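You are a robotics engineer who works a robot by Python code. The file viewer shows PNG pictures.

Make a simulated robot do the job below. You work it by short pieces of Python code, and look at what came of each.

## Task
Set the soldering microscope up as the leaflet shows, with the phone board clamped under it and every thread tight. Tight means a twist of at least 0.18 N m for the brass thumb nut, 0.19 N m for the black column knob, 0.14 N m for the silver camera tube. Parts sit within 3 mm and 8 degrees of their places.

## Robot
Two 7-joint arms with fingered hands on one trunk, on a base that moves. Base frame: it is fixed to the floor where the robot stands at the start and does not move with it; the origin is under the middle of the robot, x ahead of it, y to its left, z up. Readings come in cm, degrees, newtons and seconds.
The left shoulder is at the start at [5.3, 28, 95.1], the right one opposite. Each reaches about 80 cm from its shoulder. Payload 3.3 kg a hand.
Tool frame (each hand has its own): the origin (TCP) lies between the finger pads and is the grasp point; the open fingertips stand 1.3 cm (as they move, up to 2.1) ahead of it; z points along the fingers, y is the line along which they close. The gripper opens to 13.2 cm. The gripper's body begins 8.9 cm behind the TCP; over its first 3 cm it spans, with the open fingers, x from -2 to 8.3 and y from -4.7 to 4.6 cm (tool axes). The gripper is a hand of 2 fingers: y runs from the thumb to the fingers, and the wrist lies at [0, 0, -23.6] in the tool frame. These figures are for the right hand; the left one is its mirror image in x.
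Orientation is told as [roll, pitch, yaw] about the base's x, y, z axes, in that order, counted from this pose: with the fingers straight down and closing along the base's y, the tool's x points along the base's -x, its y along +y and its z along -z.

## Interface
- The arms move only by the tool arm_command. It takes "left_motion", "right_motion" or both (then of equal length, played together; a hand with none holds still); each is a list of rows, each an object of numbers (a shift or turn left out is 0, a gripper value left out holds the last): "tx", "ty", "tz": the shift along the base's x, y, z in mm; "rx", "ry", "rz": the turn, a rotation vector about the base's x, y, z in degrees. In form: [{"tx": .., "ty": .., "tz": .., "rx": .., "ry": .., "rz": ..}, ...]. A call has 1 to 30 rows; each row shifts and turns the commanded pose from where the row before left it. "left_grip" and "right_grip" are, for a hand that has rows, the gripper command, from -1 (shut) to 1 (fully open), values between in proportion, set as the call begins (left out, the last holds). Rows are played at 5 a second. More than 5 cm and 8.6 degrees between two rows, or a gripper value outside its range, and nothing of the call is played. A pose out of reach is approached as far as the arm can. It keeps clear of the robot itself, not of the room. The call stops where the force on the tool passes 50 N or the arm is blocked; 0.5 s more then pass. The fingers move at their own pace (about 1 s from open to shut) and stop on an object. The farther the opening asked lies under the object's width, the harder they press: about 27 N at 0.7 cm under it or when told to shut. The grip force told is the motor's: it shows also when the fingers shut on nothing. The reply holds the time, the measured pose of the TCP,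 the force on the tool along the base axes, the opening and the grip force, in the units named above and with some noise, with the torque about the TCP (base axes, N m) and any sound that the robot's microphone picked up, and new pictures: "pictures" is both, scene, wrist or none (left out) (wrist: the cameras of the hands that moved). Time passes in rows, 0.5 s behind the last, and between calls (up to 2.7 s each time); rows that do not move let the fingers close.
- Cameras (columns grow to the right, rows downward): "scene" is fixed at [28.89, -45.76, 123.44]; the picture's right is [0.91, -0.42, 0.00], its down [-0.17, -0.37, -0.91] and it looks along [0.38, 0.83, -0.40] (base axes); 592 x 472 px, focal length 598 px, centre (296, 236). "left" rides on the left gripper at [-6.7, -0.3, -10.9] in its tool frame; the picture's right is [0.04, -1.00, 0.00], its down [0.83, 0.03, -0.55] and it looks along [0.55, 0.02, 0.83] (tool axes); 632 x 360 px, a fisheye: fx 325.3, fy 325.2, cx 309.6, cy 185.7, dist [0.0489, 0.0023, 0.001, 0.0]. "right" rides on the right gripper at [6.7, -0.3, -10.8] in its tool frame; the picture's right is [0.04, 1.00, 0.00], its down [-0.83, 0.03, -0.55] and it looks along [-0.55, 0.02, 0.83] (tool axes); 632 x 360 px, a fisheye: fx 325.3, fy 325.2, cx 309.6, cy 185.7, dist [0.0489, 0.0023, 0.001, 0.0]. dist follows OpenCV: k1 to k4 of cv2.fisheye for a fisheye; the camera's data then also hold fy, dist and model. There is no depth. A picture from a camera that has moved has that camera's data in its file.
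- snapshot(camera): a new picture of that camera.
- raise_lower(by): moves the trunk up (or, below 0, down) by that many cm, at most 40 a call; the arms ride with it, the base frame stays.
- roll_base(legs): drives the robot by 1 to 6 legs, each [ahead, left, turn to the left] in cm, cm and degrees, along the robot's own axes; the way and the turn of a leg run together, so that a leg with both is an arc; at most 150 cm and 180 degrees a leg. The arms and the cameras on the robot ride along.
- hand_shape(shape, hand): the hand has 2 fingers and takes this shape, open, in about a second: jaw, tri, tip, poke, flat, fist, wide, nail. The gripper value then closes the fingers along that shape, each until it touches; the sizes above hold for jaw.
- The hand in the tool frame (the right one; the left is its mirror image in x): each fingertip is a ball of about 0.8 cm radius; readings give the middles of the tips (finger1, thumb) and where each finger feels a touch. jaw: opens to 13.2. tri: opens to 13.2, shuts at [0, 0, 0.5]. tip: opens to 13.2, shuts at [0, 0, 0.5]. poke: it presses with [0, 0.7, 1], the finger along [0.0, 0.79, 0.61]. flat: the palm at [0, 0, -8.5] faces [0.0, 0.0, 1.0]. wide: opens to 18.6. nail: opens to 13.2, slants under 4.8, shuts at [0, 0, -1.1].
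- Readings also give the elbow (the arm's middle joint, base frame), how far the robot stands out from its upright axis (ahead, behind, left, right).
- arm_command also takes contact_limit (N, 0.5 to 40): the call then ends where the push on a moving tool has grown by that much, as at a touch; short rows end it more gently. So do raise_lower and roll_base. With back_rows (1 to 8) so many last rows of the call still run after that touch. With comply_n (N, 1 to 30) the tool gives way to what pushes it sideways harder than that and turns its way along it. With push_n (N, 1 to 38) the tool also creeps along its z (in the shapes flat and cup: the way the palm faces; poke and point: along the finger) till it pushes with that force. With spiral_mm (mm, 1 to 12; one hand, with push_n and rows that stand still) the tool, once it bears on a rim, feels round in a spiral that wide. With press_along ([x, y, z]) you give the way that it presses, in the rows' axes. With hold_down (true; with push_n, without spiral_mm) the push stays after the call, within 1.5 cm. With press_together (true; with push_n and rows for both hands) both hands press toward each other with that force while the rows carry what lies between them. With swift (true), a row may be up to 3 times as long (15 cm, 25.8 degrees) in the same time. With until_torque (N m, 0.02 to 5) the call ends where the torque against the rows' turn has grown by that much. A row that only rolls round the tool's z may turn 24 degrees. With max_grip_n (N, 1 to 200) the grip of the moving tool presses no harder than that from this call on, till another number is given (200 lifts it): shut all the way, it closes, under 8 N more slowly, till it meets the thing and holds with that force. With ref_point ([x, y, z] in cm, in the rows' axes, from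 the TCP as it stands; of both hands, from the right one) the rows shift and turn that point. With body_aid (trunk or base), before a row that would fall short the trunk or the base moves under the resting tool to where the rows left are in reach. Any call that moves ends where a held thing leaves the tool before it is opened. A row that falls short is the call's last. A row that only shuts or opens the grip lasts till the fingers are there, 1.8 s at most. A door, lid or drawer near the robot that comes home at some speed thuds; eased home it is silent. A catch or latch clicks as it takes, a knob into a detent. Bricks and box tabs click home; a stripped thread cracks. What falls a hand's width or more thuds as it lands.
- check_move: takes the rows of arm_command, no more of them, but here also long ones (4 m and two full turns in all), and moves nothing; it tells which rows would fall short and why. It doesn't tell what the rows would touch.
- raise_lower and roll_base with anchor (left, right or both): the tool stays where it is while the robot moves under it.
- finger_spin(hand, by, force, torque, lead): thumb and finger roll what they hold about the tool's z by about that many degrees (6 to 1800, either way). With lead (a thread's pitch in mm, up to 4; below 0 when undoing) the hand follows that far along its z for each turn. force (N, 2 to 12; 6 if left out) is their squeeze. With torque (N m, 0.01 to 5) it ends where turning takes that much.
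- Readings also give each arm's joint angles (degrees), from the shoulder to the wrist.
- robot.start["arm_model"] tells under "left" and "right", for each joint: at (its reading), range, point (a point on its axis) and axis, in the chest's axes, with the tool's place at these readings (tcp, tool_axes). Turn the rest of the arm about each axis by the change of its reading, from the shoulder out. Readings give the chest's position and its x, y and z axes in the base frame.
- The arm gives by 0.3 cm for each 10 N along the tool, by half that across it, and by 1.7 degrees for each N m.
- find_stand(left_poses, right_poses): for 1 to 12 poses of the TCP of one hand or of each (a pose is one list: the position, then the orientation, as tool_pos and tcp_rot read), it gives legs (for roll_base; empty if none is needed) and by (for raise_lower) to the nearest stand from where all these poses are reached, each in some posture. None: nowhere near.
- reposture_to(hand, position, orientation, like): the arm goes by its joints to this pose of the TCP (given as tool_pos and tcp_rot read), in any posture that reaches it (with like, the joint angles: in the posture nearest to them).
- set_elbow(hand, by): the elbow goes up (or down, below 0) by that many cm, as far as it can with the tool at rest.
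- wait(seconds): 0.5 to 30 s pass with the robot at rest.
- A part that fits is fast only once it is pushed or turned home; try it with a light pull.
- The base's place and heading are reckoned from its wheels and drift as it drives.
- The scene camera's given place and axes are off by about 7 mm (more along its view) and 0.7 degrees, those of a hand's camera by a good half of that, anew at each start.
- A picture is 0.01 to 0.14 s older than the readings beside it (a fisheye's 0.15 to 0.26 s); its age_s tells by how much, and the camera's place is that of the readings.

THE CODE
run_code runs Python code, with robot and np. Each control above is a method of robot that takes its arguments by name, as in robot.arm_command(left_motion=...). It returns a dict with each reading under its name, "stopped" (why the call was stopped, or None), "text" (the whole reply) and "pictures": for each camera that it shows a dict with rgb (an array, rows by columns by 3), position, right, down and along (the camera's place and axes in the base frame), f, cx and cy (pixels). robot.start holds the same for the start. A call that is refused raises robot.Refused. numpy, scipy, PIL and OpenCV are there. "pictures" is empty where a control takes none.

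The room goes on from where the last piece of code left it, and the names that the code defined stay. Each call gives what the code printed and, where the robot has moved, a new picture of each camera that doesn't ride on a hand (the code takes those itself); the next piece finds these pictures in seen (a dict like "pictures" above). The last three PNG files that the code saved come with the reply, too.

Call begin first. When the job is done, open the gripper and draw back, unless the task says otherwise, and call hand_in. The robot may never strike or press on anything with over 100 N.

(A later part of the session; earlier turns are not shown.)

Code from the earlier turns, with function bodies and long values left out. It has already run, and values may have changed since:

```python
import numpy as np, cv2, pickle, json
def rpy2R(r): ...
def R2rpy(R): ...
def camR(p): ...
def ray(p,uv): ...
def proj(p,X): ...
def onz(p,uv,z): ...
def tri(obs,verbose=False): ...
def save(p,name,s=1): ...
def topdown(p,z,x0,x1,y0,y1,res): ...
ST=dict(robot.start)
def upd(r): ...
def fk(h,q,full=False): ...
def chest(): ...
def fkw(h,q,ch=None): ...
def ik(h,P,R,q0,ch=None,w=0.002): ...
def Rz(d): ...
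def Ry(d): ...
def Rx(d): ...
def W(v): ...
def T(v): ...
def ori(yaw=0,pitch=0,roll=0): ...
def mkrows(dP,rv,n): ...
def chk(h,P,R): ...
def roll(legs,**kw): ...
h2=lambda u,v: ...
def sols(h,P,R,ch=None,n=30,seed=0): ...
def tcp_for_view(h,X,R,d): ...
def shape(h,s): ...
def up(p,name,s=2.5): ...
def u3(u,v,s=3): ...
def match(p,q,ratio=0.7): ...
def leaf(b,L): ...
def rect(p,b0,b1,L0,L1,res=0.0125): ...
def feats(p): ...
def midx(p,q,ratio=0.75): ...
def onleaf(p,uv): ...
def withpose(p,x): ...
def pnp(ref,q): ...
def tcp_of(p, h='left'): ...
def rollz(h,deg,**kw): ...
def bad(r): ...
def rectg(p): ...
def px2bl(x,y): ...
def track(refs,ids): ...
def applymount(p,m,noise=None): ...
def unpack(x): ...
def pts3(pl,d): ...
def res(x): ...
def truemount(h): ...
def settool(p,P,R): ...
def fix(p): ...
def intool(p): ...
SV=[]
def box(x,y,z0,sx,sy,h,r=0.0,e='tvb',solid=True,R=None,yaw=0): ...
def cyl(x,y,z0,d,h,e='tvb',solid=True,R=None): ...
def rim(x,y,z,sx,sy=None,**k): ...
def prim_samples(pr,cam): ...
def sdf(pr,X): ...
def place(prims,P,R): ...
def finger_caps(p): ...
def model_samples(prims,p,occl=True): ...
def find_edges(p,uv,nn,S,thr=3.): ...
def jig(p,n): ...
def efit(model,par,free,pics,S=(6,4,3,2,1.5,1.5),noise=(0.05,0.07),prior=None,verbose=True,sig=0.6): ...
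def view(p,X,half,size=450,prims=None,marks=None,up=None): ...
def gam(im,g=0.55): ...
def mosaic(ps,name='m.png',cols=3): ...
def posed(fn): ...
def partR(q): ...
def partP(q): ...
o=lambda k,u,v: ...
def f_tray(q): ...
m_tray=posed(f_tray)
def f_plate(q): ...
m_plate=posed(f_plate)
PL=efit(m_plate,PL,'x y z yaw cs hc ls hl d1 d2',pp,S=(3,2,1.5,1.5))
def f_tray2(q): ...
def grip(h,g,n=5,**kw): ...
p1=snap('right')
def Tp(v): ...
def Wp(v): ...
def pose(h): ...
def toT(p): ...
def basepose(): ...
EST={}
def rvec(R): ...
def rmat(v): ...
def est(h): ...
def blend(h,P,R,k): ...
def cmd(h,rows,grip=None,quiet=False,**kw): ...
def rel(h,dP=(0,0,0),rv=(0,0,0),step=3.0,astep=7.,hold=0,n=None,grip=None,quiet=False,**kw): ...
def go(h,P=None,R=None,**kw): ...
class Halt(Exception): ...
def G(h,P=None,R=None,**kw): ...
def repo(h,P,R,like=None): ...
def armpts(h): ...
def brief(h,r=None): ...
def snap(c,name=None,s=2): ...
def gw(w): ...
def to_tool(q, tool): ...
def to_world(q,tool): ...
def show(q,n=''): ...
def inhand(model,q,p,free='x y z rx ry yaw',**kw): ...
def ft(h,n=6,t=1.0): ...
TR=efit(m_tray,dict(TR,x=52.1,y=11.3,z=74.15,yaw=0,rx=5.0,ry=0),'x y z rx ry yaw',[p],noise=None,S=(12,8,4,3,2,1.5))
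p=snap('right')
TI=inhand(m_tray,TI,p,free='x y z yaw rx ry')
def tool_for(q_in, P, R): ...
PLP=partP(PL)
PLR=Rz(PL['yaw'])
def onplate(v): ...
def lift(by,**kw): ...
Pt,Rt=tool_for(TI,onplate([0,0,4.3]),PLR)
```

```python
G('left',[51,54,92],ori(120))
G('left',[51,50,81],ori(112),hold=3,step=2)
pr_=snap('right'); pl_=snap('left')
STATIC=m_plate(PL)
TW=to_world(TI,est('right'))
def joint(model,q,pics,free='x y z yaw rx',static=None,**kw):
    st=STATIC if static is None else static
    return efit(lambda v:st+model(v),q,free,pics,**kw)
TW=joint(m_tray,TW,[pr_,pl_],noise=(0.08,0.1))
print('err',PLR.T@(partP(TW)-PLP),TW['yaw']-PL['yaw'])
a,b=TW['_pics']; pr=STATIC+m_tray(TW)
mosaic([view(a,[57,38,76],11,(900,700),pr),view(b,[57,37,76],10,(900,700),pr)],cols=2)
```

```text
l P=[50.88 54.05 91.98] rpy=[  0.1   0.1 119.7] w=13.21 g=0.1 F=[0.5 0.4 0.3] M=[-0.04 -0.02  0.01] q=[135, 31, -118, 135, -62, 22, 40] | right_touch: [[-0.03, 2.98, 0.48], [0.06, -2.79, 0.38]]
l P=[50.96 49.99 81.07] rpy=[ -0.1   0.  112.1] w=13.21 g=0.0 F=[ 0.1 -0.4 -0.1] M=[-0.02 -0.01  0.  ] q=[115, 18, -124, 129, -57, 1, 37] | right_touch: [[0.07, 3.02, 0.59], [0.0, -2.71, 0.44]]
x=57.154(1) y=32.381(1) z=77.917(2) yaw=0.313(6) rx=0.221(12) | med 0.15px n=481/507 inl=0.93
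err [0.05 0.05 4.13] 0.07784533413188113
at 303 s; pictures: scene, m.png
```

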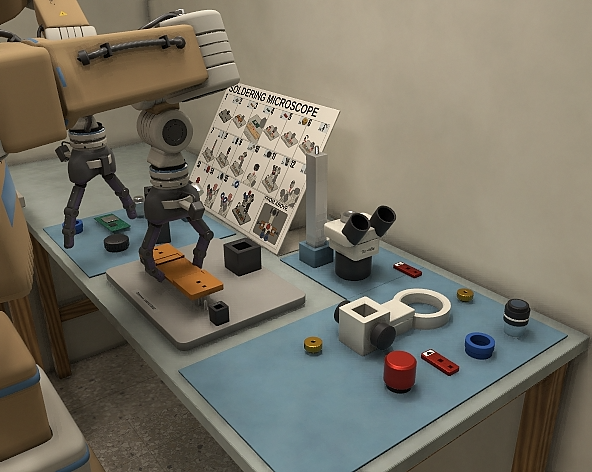

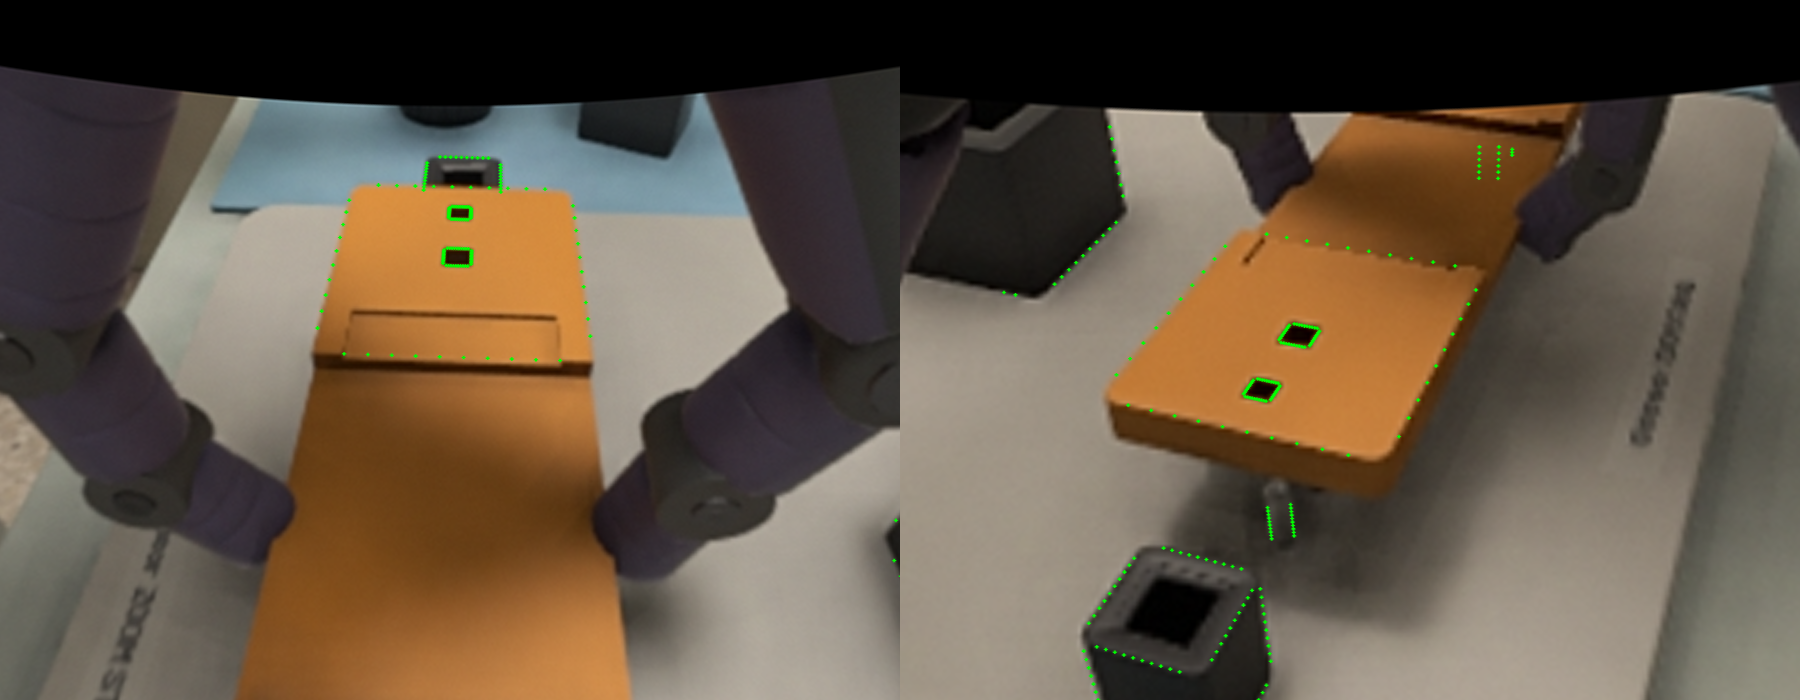

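```python
r=rel('right',[-0.05,-0.05,-0.3],rv=[-0.2,0,-0.08],hold=1)
r=rel('right',[0,0,-1.3],n=13,contact_limit=3)
pr_=snap('right'); pl_=snap('left')
TW=joint(m_tray,to_world(TI,est('right')),[pr_,pl_],noise=(0.08,0.1))
print('err',PLR.T@(partP(TW)-PLP),TW['yaw']-PL['yaw'])
a,b=TW['_pics']; pr=STATIC+m_tray(TW)
mosaic([view(a,[57,35,76],11,(800,700)),view(b,[57,37,76],10,(800,700))],cols=2)
```

```text
r P=[57.04 32.29 77.37] rpy=[ 0.3  0.6 90.3] w=5.13 g=26.5 F=[ 0.2  0.2 -2.1] M=[ 0.01  0.03 -0.03] q=[97, -15, -111, 76, -70, 9, 2] | right_touch: [[-0.04, 3.01, 0.51], [-0.09, -2.81, 0.46]]
r P=[57.07 32.37 76.09] rpy=[ 0.3  0.6 90.3] w=5.17 g=27.4 F=[ 0.4 -1.  -1.7] M=[-0.05  0.03  0.01] q=[95, -16, -112, 74, -69, 9, 1] | right_touch: [[-0.02, 2.9, 0.53], [-0.03, -2.78, 0.34]]
x=57.097(1) y=32.408(1) z=76.274(2) yaw=0.468(7) rx=0.687(11) | med 0.19px n=481/493 inl=0.91
err [-0.01  0.07  2.48] 0.2334918202117003
at 307 s; pictures: scene, m.png
```

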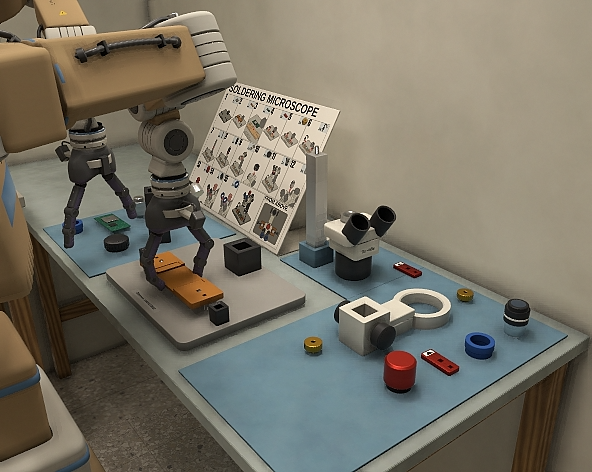

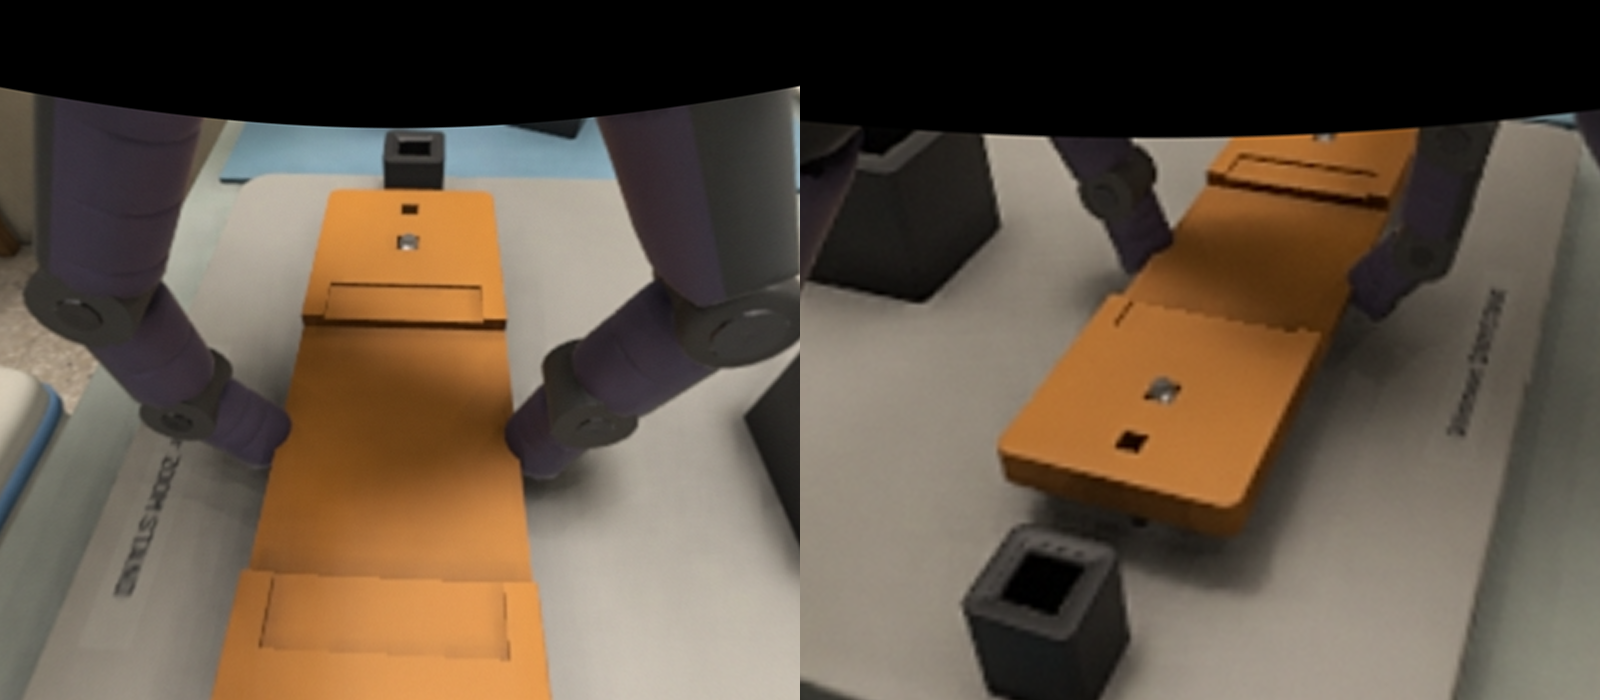

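```python
r=rel('right',[0,-0.05,-0.9],rv=[-0.4,0,-0.15],n=9,contact_limit=3)
pl_=snap('left'); TW=joint(m_tray,to_world(TI,est('right')),[pl_],noise=(0.08,0.1)); print('err',PLR.T@(partP(TW)-PLP))
if TW['z']-PLP[2]<1.95:
    r=grip('right',gw(7.4)); r=rel('right',[0,-3,5],hold=2)
pr_=snap('right'); pl_=snap('left')
TW=joint(m_tray,dict(TW,z=PLP[2]+0.9,rx=0),[pr_,pl_],noise=(0.08,0.1))
print('err',PLR.T@(partP(TW)-PLP),TW['yaw']-PL['yaw'])
mosaic([view(pr_,[57,33,75],12,(800,700)),view(pl_,[57,37,75],10,(800,700))],cols=2)
```

```text
r P=[57.09 32.19 75.2 ] rpy=[ 0.4  0.5 90.3] w=5.17 g=27.2 F=[ 0.5  1.6 -0.9] M=[ 0.01  0.03 -0.02] q=[94, -15, -113, 74, -68, 8, 0] STOP:stopped in row 9 (right hand): the force on the tool changed by as much as was asked; the commanded pose now lies on the row's line, as far along as the tool got | right_touch: [[0.04, 3.01, 0.48], [0.03, -2.78, 0.29]] / stopped in row 9 (right hand): the force on the tool changed by as much as was asked; the commanded pose now lies on the row's line, as far along as the tool got
x=57.038(3) y=32.304(7) z=75.510(6) yaw=0.234(13) rx=0.107(20) | med 0.21px n=266/269 inl=0.85
err [-0.07 -0.03  1.72]
r P=[57.09 32.14 75.25] rpy=[ 0.3  0.6 90.3] w=7.26 g=0.1 F=[ 0.1  0.6 -0.3] M=[-0.02  0.    0.01] q=[94, -15, -113, 74, -68, 8, 0]
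r P=[57.   29.12 80.39] rpy=[ 0.2  0.8 90.3] w=7.26 g=0.1 F=[-0.2 -0.4 -0.1] M=[-0.01  0.03 -0.01] q=[101, -8, -110, 86, -70, 10, 4]
x=57.065(1) y=32.302(1) z=74.811(2) yaw=0.195(4) rx=-0.073(9) | med 0.20px n=655/673 inl=0.86
err [-0.04 -0.03  1.02] -0.04018589199856798
at 312 s; pictures: scene, m.png
```

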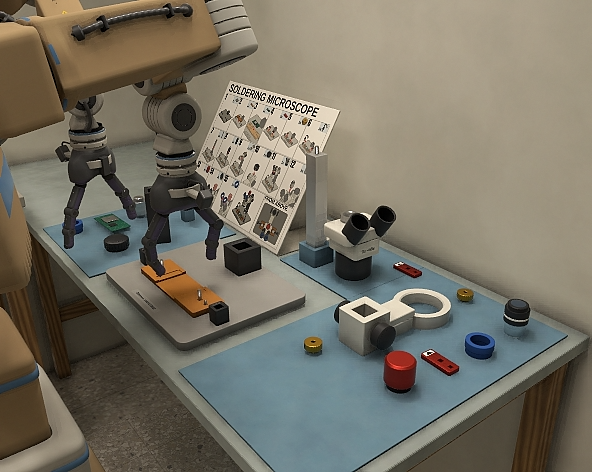

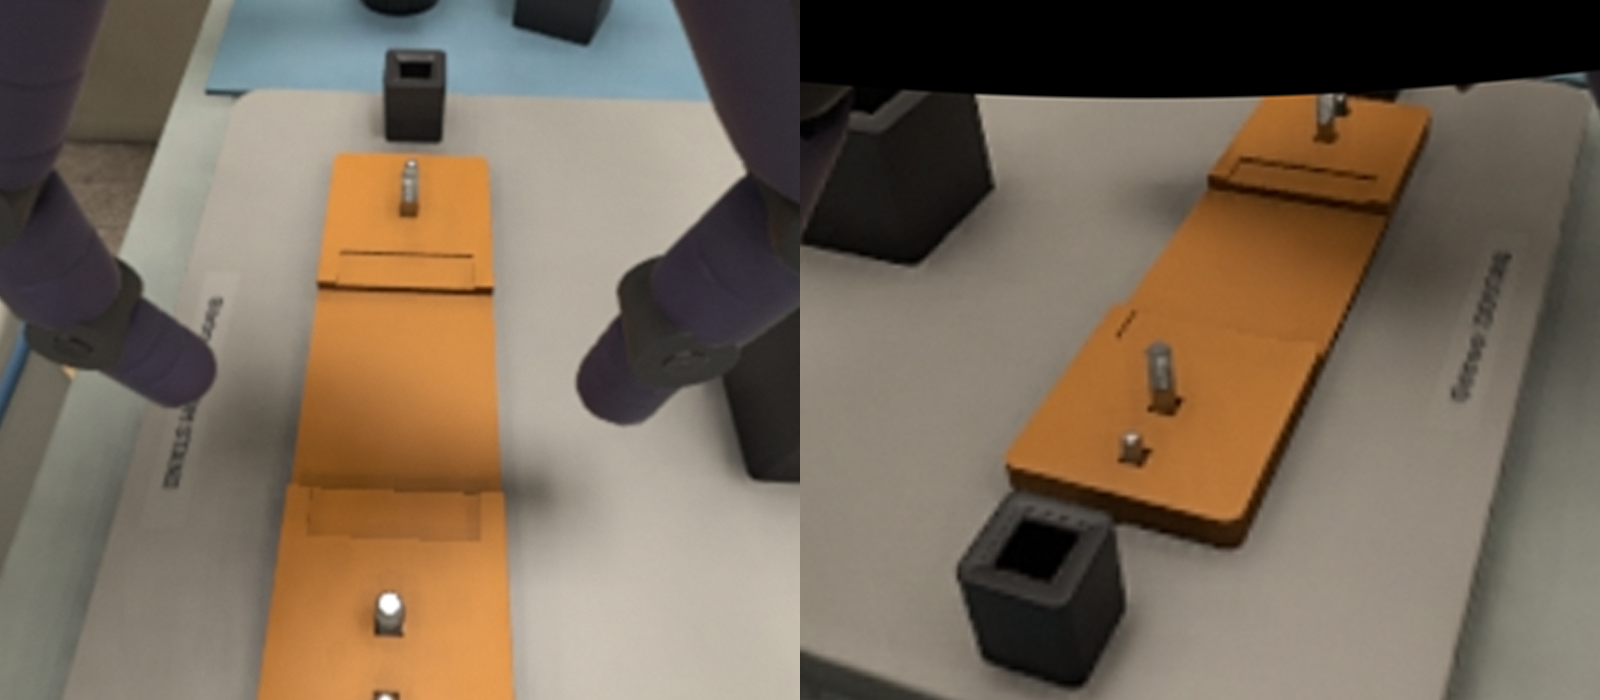

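```python
TRAY=dict(TW); TRAY.pop('_pics')
G('right',[56,15,88],ori(60),quiet=True); G('right',[52,-2,92],ori(30))
SL=[]
G('left',[52,52,91],ori(150),quiet=True)
for P,R in [([56,58,91],ori(180)),([58,70,88],ori(180)),([57,78,86],ori(150)),([56,70.5,82],ori(180)),([57,71,84],ori(90)),([66,69,91],ori(180))]:
    G('left',P,R,hold=3); SL.append(snap('left'))
mosaic([p['rgb'][::-1,::-1] for p in SL])
```

```text
r P=[52.12 -1.94 91.93] rpy=[-0.1  0.3 29.8] w=7.26 g=0.1 F=[0.2 0.4 0.4] M=[-0.   -0.01  0.02] q=[137, 53, -123, 132, -76, 21, 44]
l P=[56.08 58.04 90.93] rpy=[  -0.3   -0.1 -180. ] w=13.21 g=0.0 F=[-0.3 -0.  -0.1] M=[-0.02 -0.03  0.04] q=[131, 36, -124, 123, -66, 21, 82]
l P=[58.21 69.97 88.07] rpy=[ -0.3   0.  179.9] w=13.21 g=0.0 F=[0.  0.3 0. ] M=[-0.01 -0.04  0.03] q=[130, 52, -132, 112, -72, 16, 54]
l P=[56.8  77.7  86.02] rpy=[  0.4   0.3 150.2] w=13.21 g=0.0 F=[0.1 0.2 0.2] M=[ 0.    0.   -0.03] q=[130, 63, -137, 104, -74, 13, 6]
l P=[56.13 70.72 81.98] rpy=[ -0.1  -0.5 179.8] w=13.21 g=0.0 F=[ 0.1 -0.6 -0.2] M=[0.   0.01 0.  ] q=[118, 57, -128, 114, -70, 6, 53]
l P=[56.92 71.13 83.93] rpy=[-0.2 -0.2 90. ] w=13.21 g=0.0 F=[ 0.1 -0.  -0.1] M=[-0.    0.03  0.01] q=[121, 57, -129, 113, -71, 8, -38]
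l P=[66.08 68.97 90.92] rpy=[   0.2    0.  -179.8] w=13.21 g=0.0 F=[ 0.3 -0.1  0. ] M=[-0.02  0.01  0.02] q=[123, 39, -126, 86, -76, 24, 42]
at 332 s; pictures: scene, m.png
```

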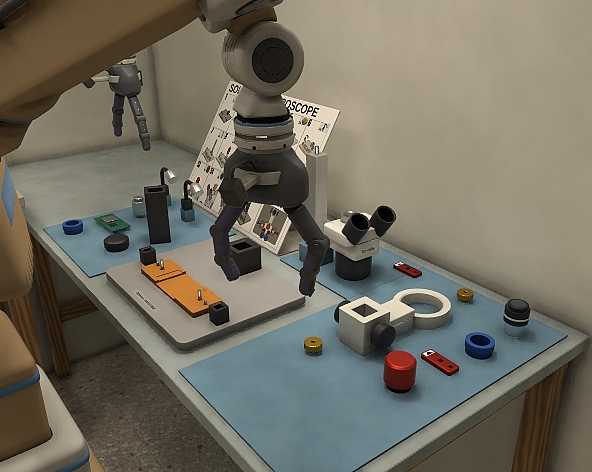

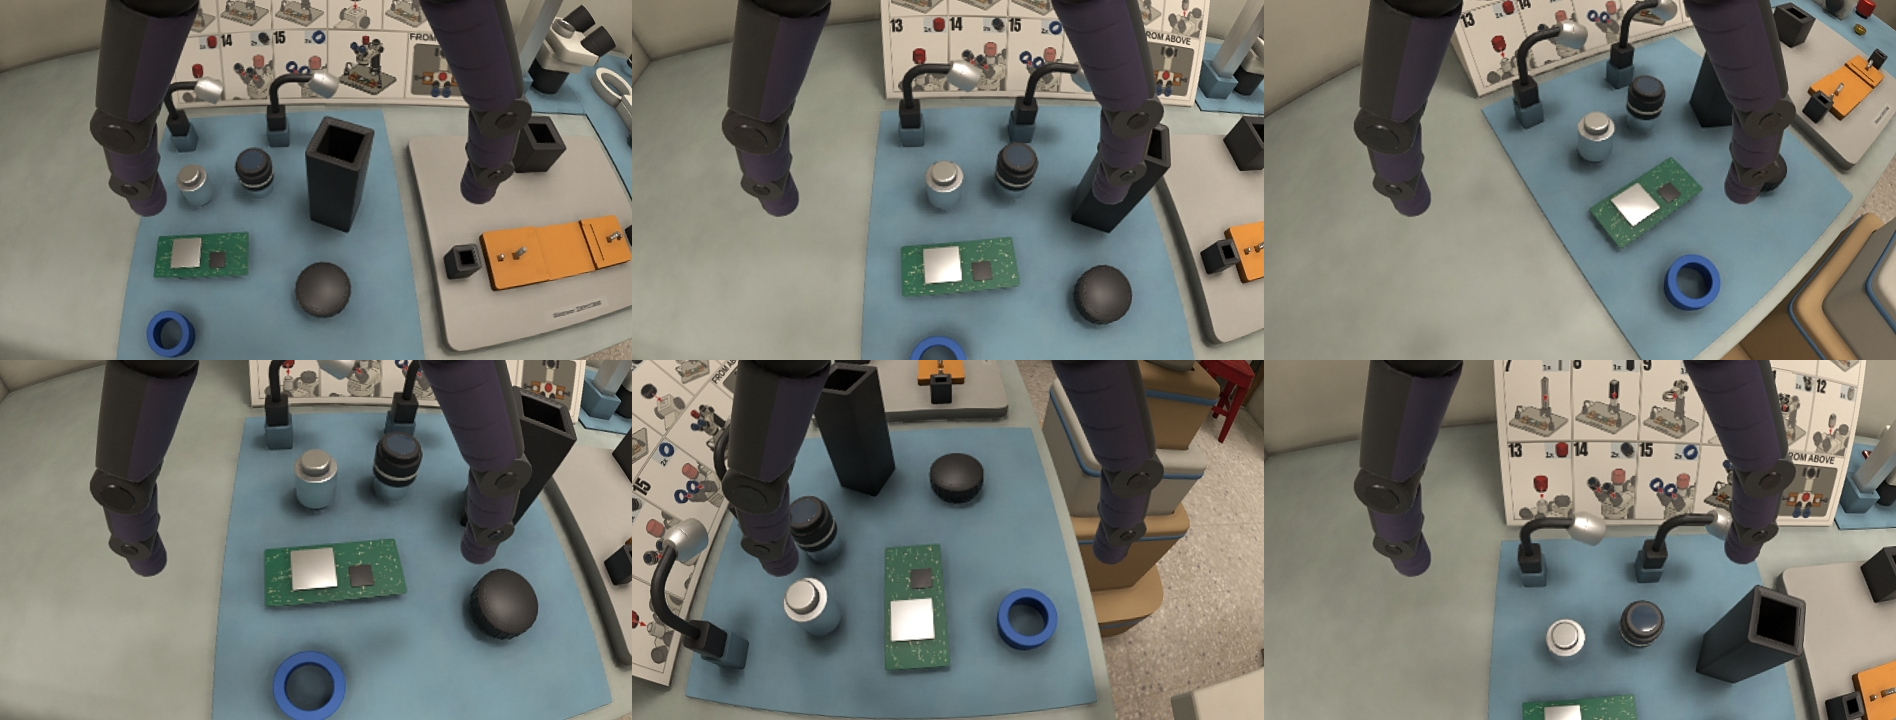

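```python
o=lambda k,u,v:(SL[k],(631-(u-632*(k%3)),359-(v-360*(k//3))))
c=[tri([o(3,265,548),o(1,902,247),o(4,885,668)],True),tri([o(3,397,540),o(1,1011,238),o(4,886,547)],True),tri([o(3,406,593),o(1,1019,285),o(4,939,545)],True),tri([o(3,265,605),o(1,902,295),o(4,950,668)],True)]
for n,ob in dict(knob=[o(0,323,288),o(1,1104,293),o(3,509,602),o(4,957,471)],spacer=[o(0,340,141),o(5,1780,615)],blue=[o(0,169,333),o(2,1693,283),o(3,309,686),o(4,1028,619)],tube=[o(1,945,172),o(3,316,460),o(4,802,596),o(5,1565,635)],eye=[o(0,254,159),o(1,1018,155),o(3,401,446),o(5,1643,615)],lampL=[o(0,178,117),o(1,909,106),o(5,1532,556)],lampR=[o(0,279,111),o(1,1026,107),o(5,1654,553)],headL=[o(0,210,90),o(1,965,76),o(5,1588,528)]).items(): print(n,end=' '); tri(ob,True)
def f_pcb(q): return [box(0,0,-0.12,q['w'],q['L'],0.12,0,e='t'),box(q['sx'],q['sy'],0,q['sw'],q['sl'],q['sh'],0,e='t')]
m_pcb=posed(f_pcb); cc=np.mean(c,0)
PC=dict(x=cc[0],y=cc[1],z=cc[2],yaw=-1,w=4.2,L=9.4,sx=0.2,sy=1.3,sw=3,sl=3,sh=0.25)
PC=efit(m_pcb,PC,'x y z yaw w L sx sy sw sl sh',SL[:5])
pr=m_pcb(PC); mosaic([view(PC['_pics'][3],partP(PC),6,(900,600),pr),view(PC['_pics'][4],partP(PC),7,(900,600),pr)],cols=2)
```

```text
[61.36 74.05 73.29] [[-1.2, 0.0], [1.1, -0.2], [0.2, 0.1]]
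[61.82 64.47 73.02] [[0.4, 0.9], [-0.6, -0.7], [0.0, -0.4]]
[57.58 64.39 72.94] [[-1.2, 0.9], [0.7, -1.1], [0.5, -0.3]]
[57.13 74.   73.01] [[-0.3, 0.1], [1.2, -1.6], [1.9, 1.1]]
knob [55.84 57.62 74.3 ] [[-0.0, -1.5], [-0.3, -1.1], [-0.0, 2.6], [0.5, -0.4]]
spacer [64.71 55.89 83.42] [[-1.1, 1.9], [1.3, -2.0]]
blue [51.65 71.23 74.08] [[0.6, -2.1], [0.7, 1.3], [0.0, 0.1], [1.1, 0.2]]
tube [66.54 70.15 76.68] [[1.4, -0.8], [-1.1, -0.1], [1.6, 0.4], [-0.3, -0.4]]
eye [67.91 63.74 76.88] [[-0.7, -0.6], [0.8, -0.7], [0.6, 1.7], [-0.6, -0.1]]
lampL [73.71 73.06 77.46] [[1.2, -0.9], [-2.1, -0.8], [0.8, 1.9]]
lampR [74.13 61.78 76.66] [[1.5, -2.7], [-0.0, 0.6], [-1.8, 2.5]]
headL [73.74 68.08 81.07] [[-0.6, 0.1], [0.8, 0.8], [-0.2, -1.0]]
x=59.467(3) y=69.282(3) z=73.274(8) yaw=3.019(14) w=4.388(2) L=9.569(3) sx=0.204(1) sy=1.390(1) sw=2.980(1) sl=2.977(1) sh=0.275(3) | med 0.18px n=400/400 inl=0.98
at 332 s; pictures: m.png
```

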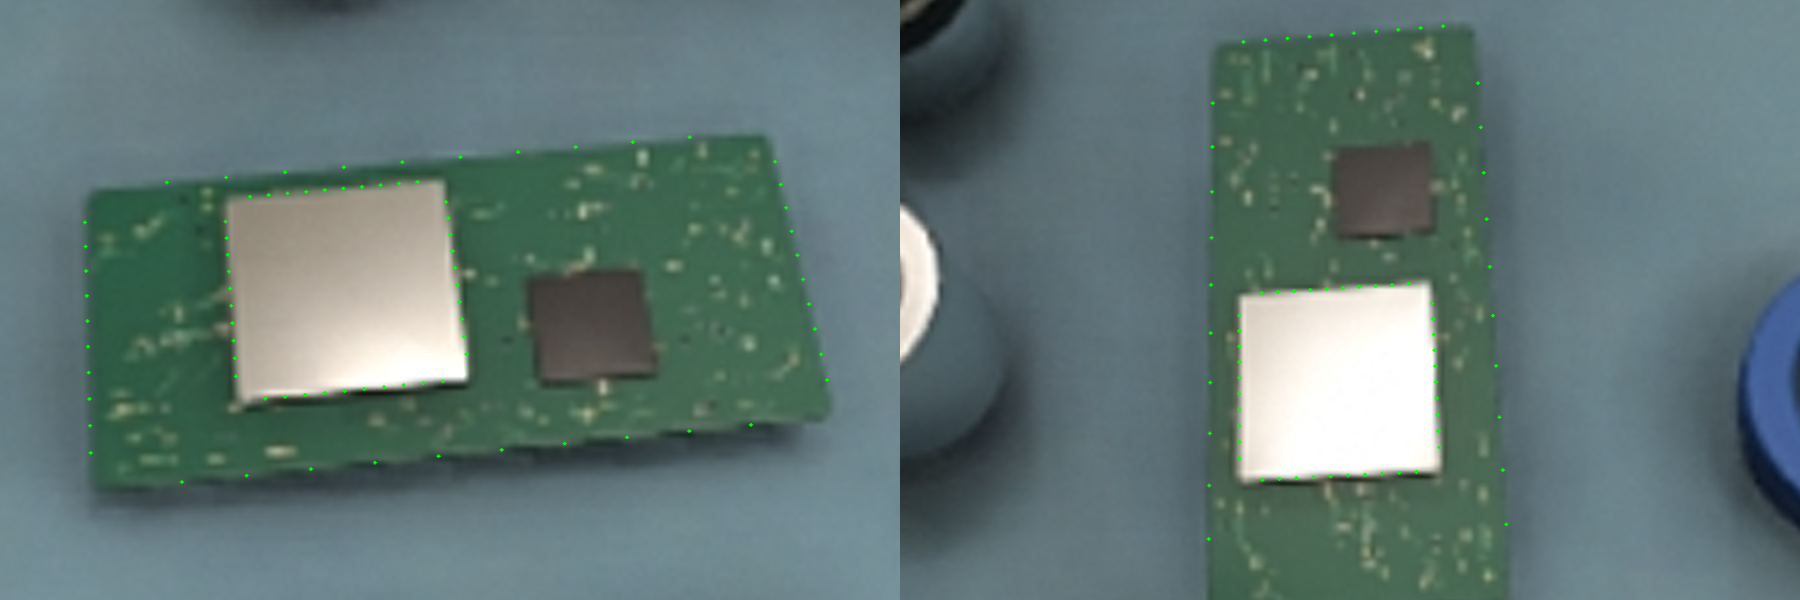

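```python
PCB=dict(PC); PCB.pop('_pics')
T0=dict(TR,x=57.338,y=0.468,z=73.383,yaw=4.006,rx=0,ry=0)
t=efit(m_tray,T0,'x y z yaw',[p1,SV[5]],prior=dict(x=.02,y=.02,z=.02,yaw=.05))
def seatm(q,w=4.6,L=9.8,d=0.16): return [partP(q)+partR(q)@[sx*w/2,sy*yy,z] for sx in(1,-1) for sy in(1,-1) for yy in(3.5,L/2) for z in(0,-d)]
a,b=t['_pics']
mosaic([view(a,partP(t)+partR(t)@[1,4.2,0],2.5,(600,500),marks=seatm(t)),view(a,partP(t)+partR(t)@[1,-4.2,0],2.5,(600,500),marks=seatm(t)),view(b,partP(t)+partR(t)@[0,-4.2,0],3.5,(600,500),marks=seatm(t))])
```

```text
x=57.338(2) y=0.474(2) z=73.389(2) yaw=3.994(4) | med 0.13px n=475/475 inl=0.99
at 332 s; pictures: m.png
```

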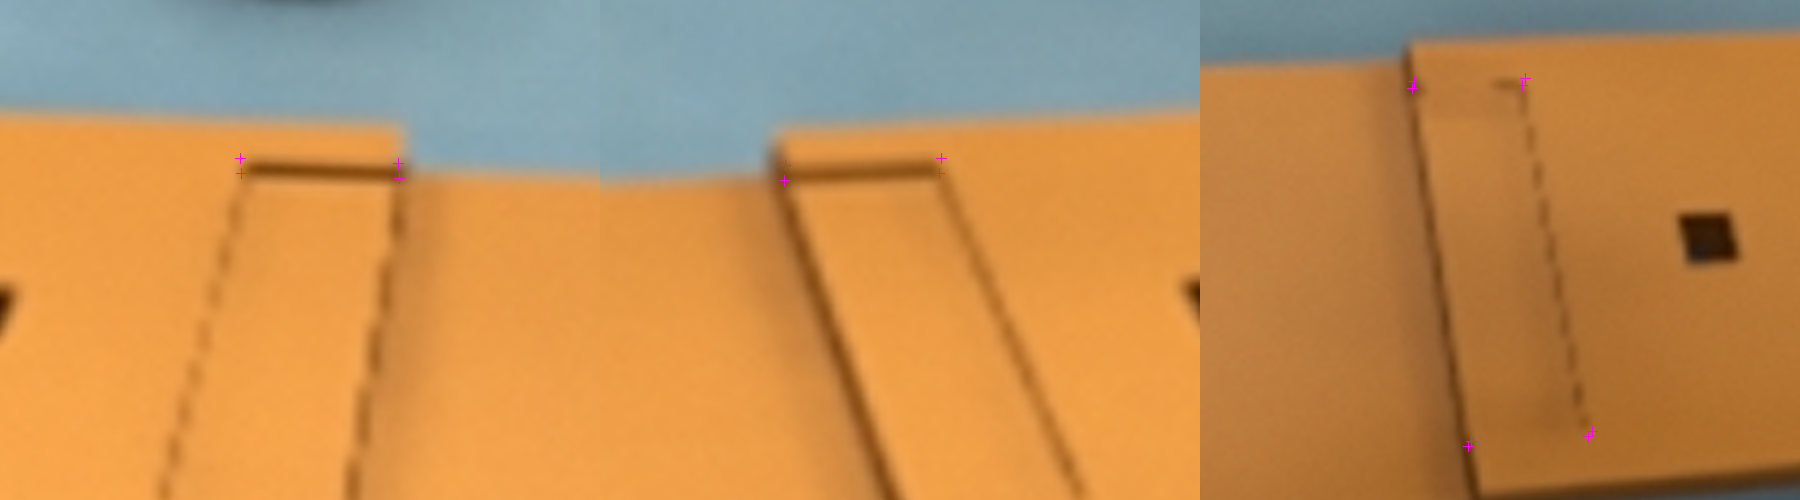

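```python
PCB.update(w=4.4,L=9.6,sw=3.0,sl=3.0,sx=0.2,sy=1.4,sh=0.28,rx=0,ry=0)
gp=partP(PCB)+Rz(PCB['yaw'])@[-0.05,-0.9,0]
G('left',[gp[0],gp[1],88],ori(120),grip=gw(5.3),quiet=True)
G('left',[gp[0],gp[1],79],ori(90+PCB['yaw']),hold=2)
p=snap('left'); t=efit(m_pcb,PCB,'x y z yaw',[p],noise=None)
G('left',[gp[0],gp[1],75],step=0.5,hold=1,contact_limit=3)
p=snap('left'); PI=inhand(m_pcb,to_tool(t,p['tool']),p,free='x y z yaw')
r=rel('left',[0,0,-1.6],n=16,contact_limit=2.5); print(ST['left_fingertips'])
p=snap('left'); PI=inhand(m_pcb,to_tool(t,p['tool']),p,free='x y z yaw')
up(p,'l.png',2)
```

```text
l P=[59.26 68.29 79.  ] rpy=[ 0.  -0.1 92.9] w=5.22 g=0.1 F=[ 0.  -0.3 -0.2] M=[ 0.03 -0.01 -0.01] q=[110, 49, -126, 106, -66, 4, -33]
x=59.487(1) y=69.195(1) z=73.193(3) yaw=2.973(21) | med 0.24px n=79/80 inl=0.89
l P=[59.55 68.48 74.88] rpy=[ 0.1 -0.1 93. ] w=5.22 g=0.0 F=[-0.2 -0.7  0.1] M=[-0.   -0.01 -0.02] q=[103, 48, -126, 101, -61, 1, -36]
x=-0.717(1) y=0.042(1) z=1.759(2) yaw=-0.056(21) | med 0.27px n=77/80 inl=0.95
  world [59.43 69.16 73.18] rx,ry,yaw [-0.07  0.    2.89]
l P=[59.34 68.53 73.91] rpy=[ 0.1 -0.1 93. ] w=5.23 g=0.1 F=[-0.1  0.4  0.5] M=[ 0.02  0.05 -0.01] q=[101, 48, -126, 100, -60, 0, -36] STOP:stopped in row 13 (left hand): the force on the tool changed by as much as was asked; the commanded pose now lies on the row's line, as far along as the tool got | left_touch: [[0.18, 3.35, 1.4], -] / stopped in row 13 (left hand): the force on the tool changed by as much as was asked; the commanded pose now lies on the row's line, as far along as the tool got
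[[0.04, 3.37, 0.47], [-0.01, -3.46, 0.56]]
x=-0.697(1) y=-0.049(1) z=0.726(2) yaw=0.061(18) | med 0.19px n=77/80 inl=0.92
  world [59.36 69.22 73.17] rx,ry,yaw [-0.04 -0.01  3.03]
at 341 s; pictures: scene, l.png
```

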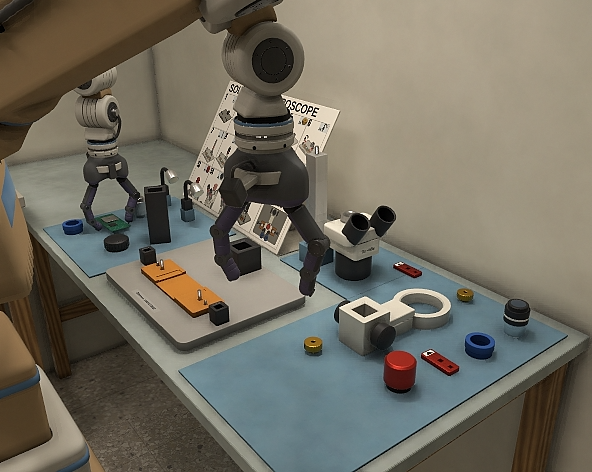

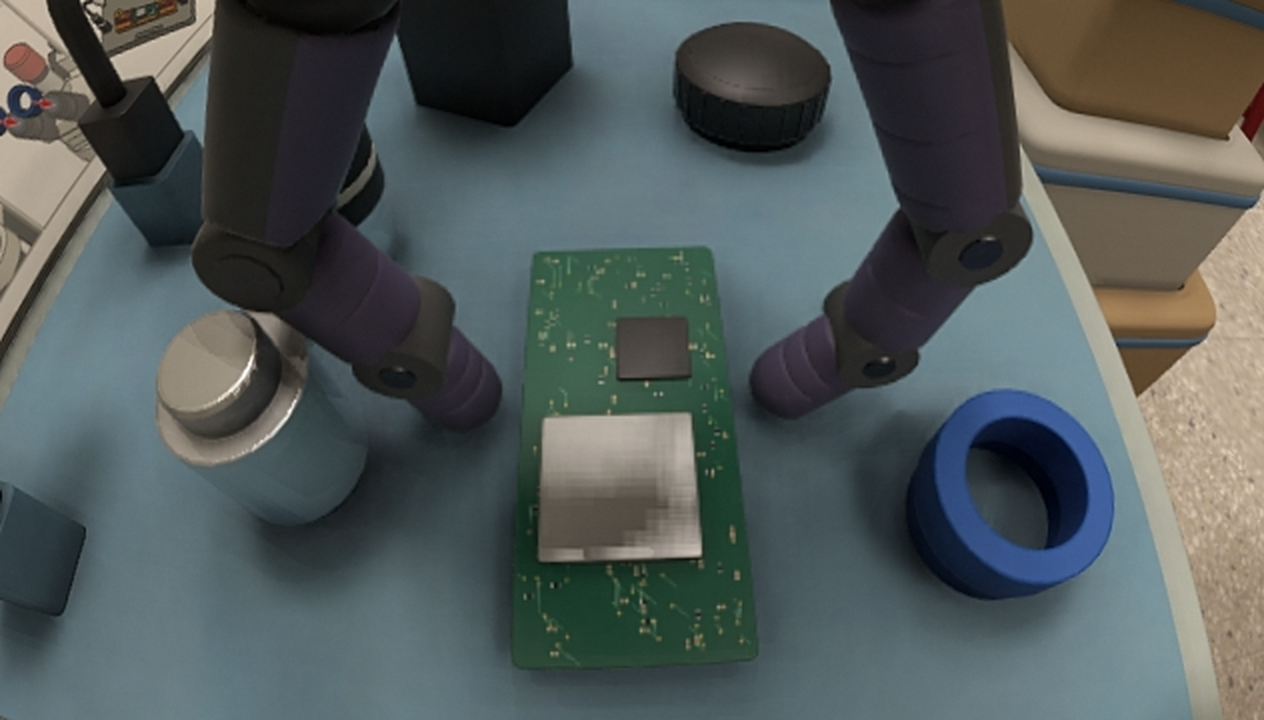

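```python
r=grip('left',-1,n=10,max_grip_n=8); print(ST['left_fingertips'])
p=snap('left'); PI=inhand(m_pcb,PI,p,free='x y z yaw')
r=rel('left',[0,0,1.2],n=6,hold=3); print(ST['left_fingertips'])
p=snap('left'); PI=inhand(m_pcb,PI,p,free='x y z yaw rx ry')
up(p,'l.png',1.5)
```

```text
l P=[59.48 68.57 73.93] rpy=[ 0.  -0.1 93. ] w=3.88 g=7.6 F=[-0.3  0.1  2.4] M=[ 0.02 -0.    0.04] q=[101, 48, -126, 100, -60, 0, -36] | left_touch: [[-0.02, 2.35, 0.77], [-0.02, -2.09, 0.72]]
[[0.01, 2.87, 0.45], [0.0, -2.76, 0.48]]
x=-0.714(1) y=0.076(1) z=0.853(2) yaw=-0.345(21) | med 0.28px n=74/77 inl=0.96
  world [59.3  69.23 73.08] rx,ry,yaw [-0.03 -0.05  2.61]
l P=[59.53 68.61 74.91] rpy=[ 0.  -0.1 93. ] w=0.98 g=0.1 F=[-0.4  0.1 -0.4] M=[ 0.04 -0.02 -0.03] q=[103, 48, -126, 101, -61, 1, -36] STOP:stopped in row 7 (left hand): the held thing left the tool; the commanded pose is now the measured one | stopped in row 7 (left hand): the held thing left the tool; the commanded pose is now the measured one
[[0.05, 1.28, 0.49], [0.08, -1.31, 0.43]]
x=-0.725(2) y=0.059(2) z=0.401(6) yaw=-0.948(50) rx=-14.329(141) ry=-5.398(198) | med 0.29px n=37/67 inl=0.84
  world [59.42 69.32 74.52] rx,ry,yaw [-14.07  -6.21   1.9 ]
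at 346 s; pictures: scene, l.png
```

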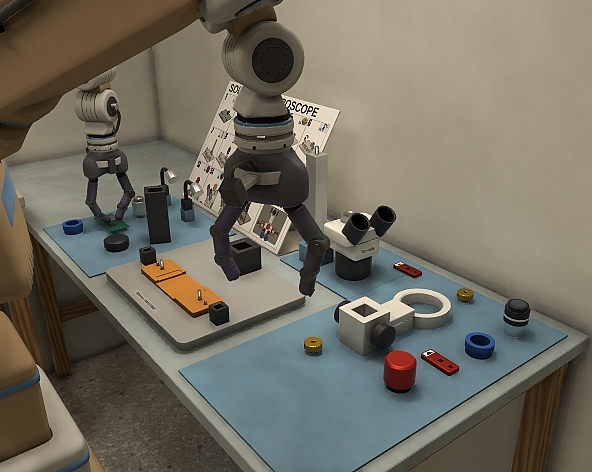

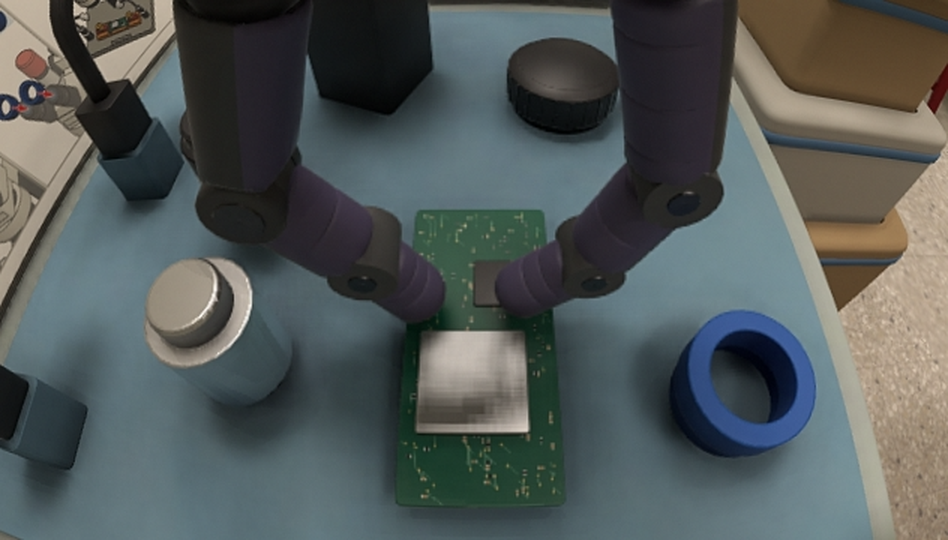

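```python
r=rel('left',[0,0,1.0],grip=gw(5.4),hold=4)
p=snap('left'); t=efit(m_pcb,dict(PCB,x=59.4,y=69.2,z=73.17),'x y z yaw rx ry',[p],noise=None)
gp=partP(t)+Rz(t['yaw'])@[0,-0.9,0]
G('left',[gp[0],gp[1],73.92],ori(90+t['yaw']),step=0.4,hold=1)
r=grip('left',-1,n=8,max_grip_n=4)
r=rel('left',[-0.5,-2.3,0],rv=[0,0,-2.5],n=10,hold=1,contact_limit=6)
r=grip('left',gw(5.4)); r=rel('left',[0,0.9,4],step=1,hold=2)
p=snap('left'); t=efit(m_pcb,dict(PCB,x=58.9,y=66.9,z=73.17,yaw=0.3),'x y z yaw',[p],noise=None,S=(10,7,4,3,2,1.5))
up(p,'l.png',1.5)
```

```text
l P=[59.53 68.55 75.99] rpy=[ 0.  -0.1 93. ] w=5.34 g=0.1 F=[-0.5  0.1 -0.2] M=[-0.02 -0.01  0.02] q=[104, 49, -125, 102, -62, 2, -35]
x=59.329(1) y=69.284(2) z=73.122(4) yaw=0.713(22) rx=-0.845(34) ry=0.306(84) | med 0.24px n=76/80 inl=0.86
l P=[59.26 68.26 73.89] rpy=[ 0.1 -0.  90.4] w=5.34 g=0.0 F=[ 0.1 -0.1  1.1] M=[ 0.01 -0.    0.01] q=[101, 48, -126, 101, -60, 0, -38]
l P=[59.25 68.25 73.94] rpy=[ 0.1  0.  90.5] w=3.98 g=4.4 F=[-0.1  0.2  0.6] M=[0.02 0.01 0.01] q=[101, 48, -126, 101, -60, 0, -38] | left_touch: [[0.01, 2.3, 0.74], [0.06, -2.1, 0.71]]
l P=[58.81 65.91 73.98] rpy=[-0.2  0.2 88. ] w=3.69 g=4.3 F=[-1.2  1.9  4.3] M=[ 0.    0.01 -0.03] q=[100, 46, -125, 104, -60, -2, -36] | left_touch: [[-0.03, 2.21, 1.08], [-0.12, -2.19, 0.96]]
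l P=[58.82 65.93 73.95] rpy=[-0.1  0.3 88. ] w=5.47 g=0.1 F=[-0.3 -0.1  1.3] M=[ 0.    0.01 -0.03] q=[100, 46, -125, 104, -60, -2, -36]
l P=[58.84 66.9  77.87] rpy=[-0.2  0.3 88. ] w=5.47 g=0.0 F=[-0.1 -0.4  0.6] M=[ 0.01 -0.02 -0.01] q=[106, 49, -123, 107, -65, 2, -36]
x=58.870(1) y=66.894(2) z=73.134(5) yaw=-1.157(20) | med 0.31px n=54/80 inl=0.81
at 357 s; pictures: scene, l.png
```

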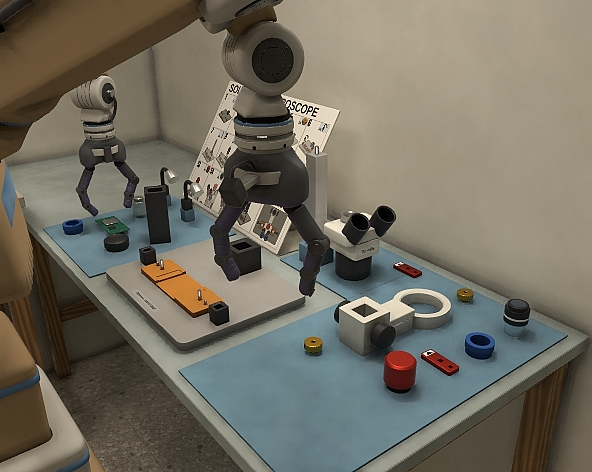

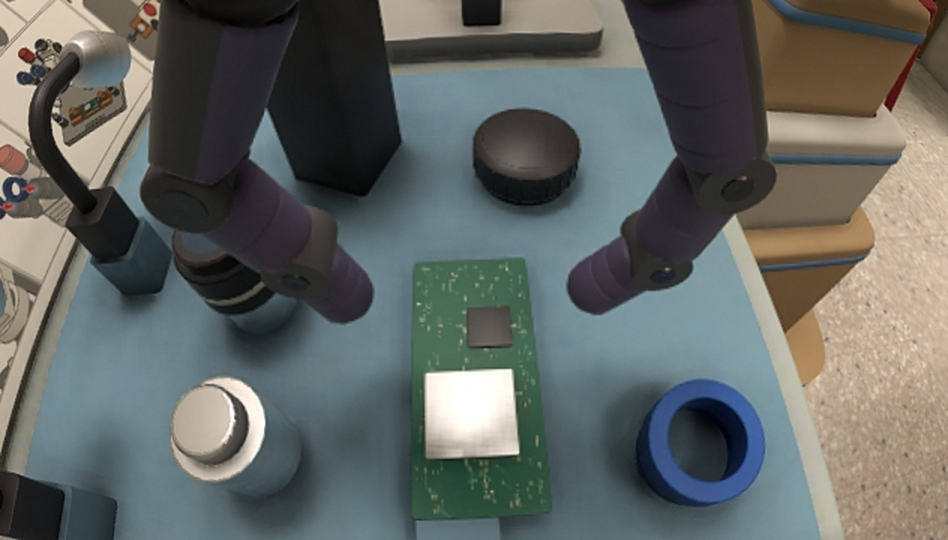

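```python
G('left',[58.8,73,80],ori(90),hold=2,step=1.5); pa=snap('left')
G('left',[54,67,80],ori(180,-20),hold=3,step=1.5); pb=snap('left')
t=efit(m_pcb,t,'x y z yaw rx ry',[pa,pb])
mosaic([gam(view(pa,[59,69,73],6,(900,700),up=[0,0,1]),.7),gam(view(pb,[59,68,73],7,(900,700),up=[0,0,1]),.7)],cols=2)
```

```text
l P=[58.77 73.04 79.85] rpy=[ 0.1  0.1 89.9] w=5.47 g=0.1 F=[-0.2  0.1  0.2] M=[ 0.01 -0.04  0.  ] q=[111, 57, -124, 103, -69, 5, -46]
l P=[54.04 66.94 80.16] rpy=[   0.1   19.8 -179.9] w=5.47 g=0.1 F=[ 0.3 -0.3  0.3] M=[-0.01 -0.03  0.01] q=[108, 67, -122, 140, -66, -28, 68]
x=58.864(5) y=66.901(4) z=73.218(6) yaw=-1.020(25) rx=0.462(40) ry=0.448(40) | med 0.26px n=96/155 inl=0.92
at 362 s; pictures: scene, m.png
```

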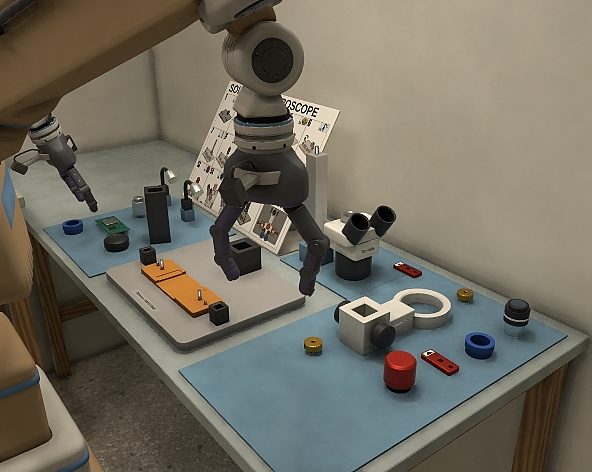

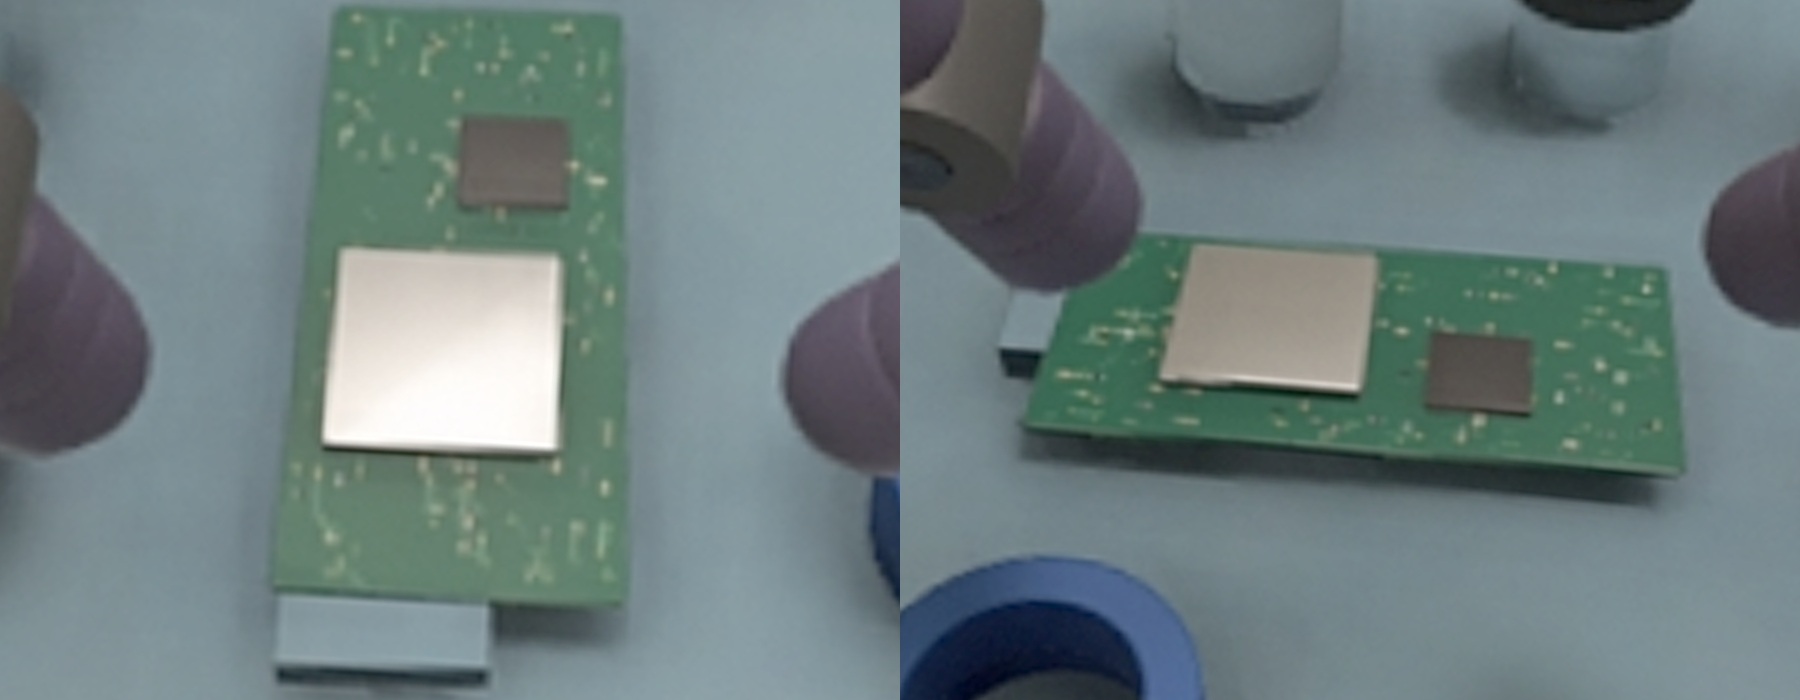

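```python
gp=partP(t)+Rz(t['yaw'])@[0.1,0.25,0]
G('left',[gp[0],gp[1],83],ori(90+t['yaw']),step=1.5,quiet=True)
shape('left','nail'); r=grip('left',gw(5.15),n=6,max_grip_n=5); print(ST['left_fingertips'])
G('left',[gp[0],gp[1],77.5],step=1,hold=2,contact_limit=3)
p=snap('left'); PI=inhand(m_pcb,to_tool(dict(t,rx=0,ry=0),p['tool']),p,free='x y z yaw')
up(p,'l.png',1.5)
```

```text
l P=[58.78 67.2  82.94] rpy=[ 0.  -0.2 89. ] w=12.64 g=0.0 F=[-0.3 -0.2 -0.4] M=[-0.01 -0.02  0.01] q=[113, 50, -121, 110, -72, 7, -34]
[[0.06, 7.28, 0.62], [-0.03, -7.37, 0.51]]
l P=[58.78 67.2  82.94] rpy=[ 0.  -0.2 89. ] w=5.18 g=0.1 F=[ 0.1 -0.1  0. ] M=[0.   0.01 0.01] q=[113, 50, -121, 110, -72, 7, -34]
[[0.0, 3.4, -0.96], [0.1, -3.38, -0.86]]
l P=[58.86 67.05 77.54] rpy=[ 0.  -0.2 89. ] w=5.18 g=0.2 F=[-0.1  0.2  0.2] M=[ 0.01 -0.03  0.  ] q=[104, 49, -122, 106, -66, 1, -36]
x=0.234(2) y=0.021(1) z=4.379(5) yaw=-0.010(20) | med 0.32px n=54/80 inl=0.80
  world [58.89 66.89 73.14] rx,ry,yaw [-0.08  0.02 -1.02]
at 372 s; pictures: scene, l.png
```

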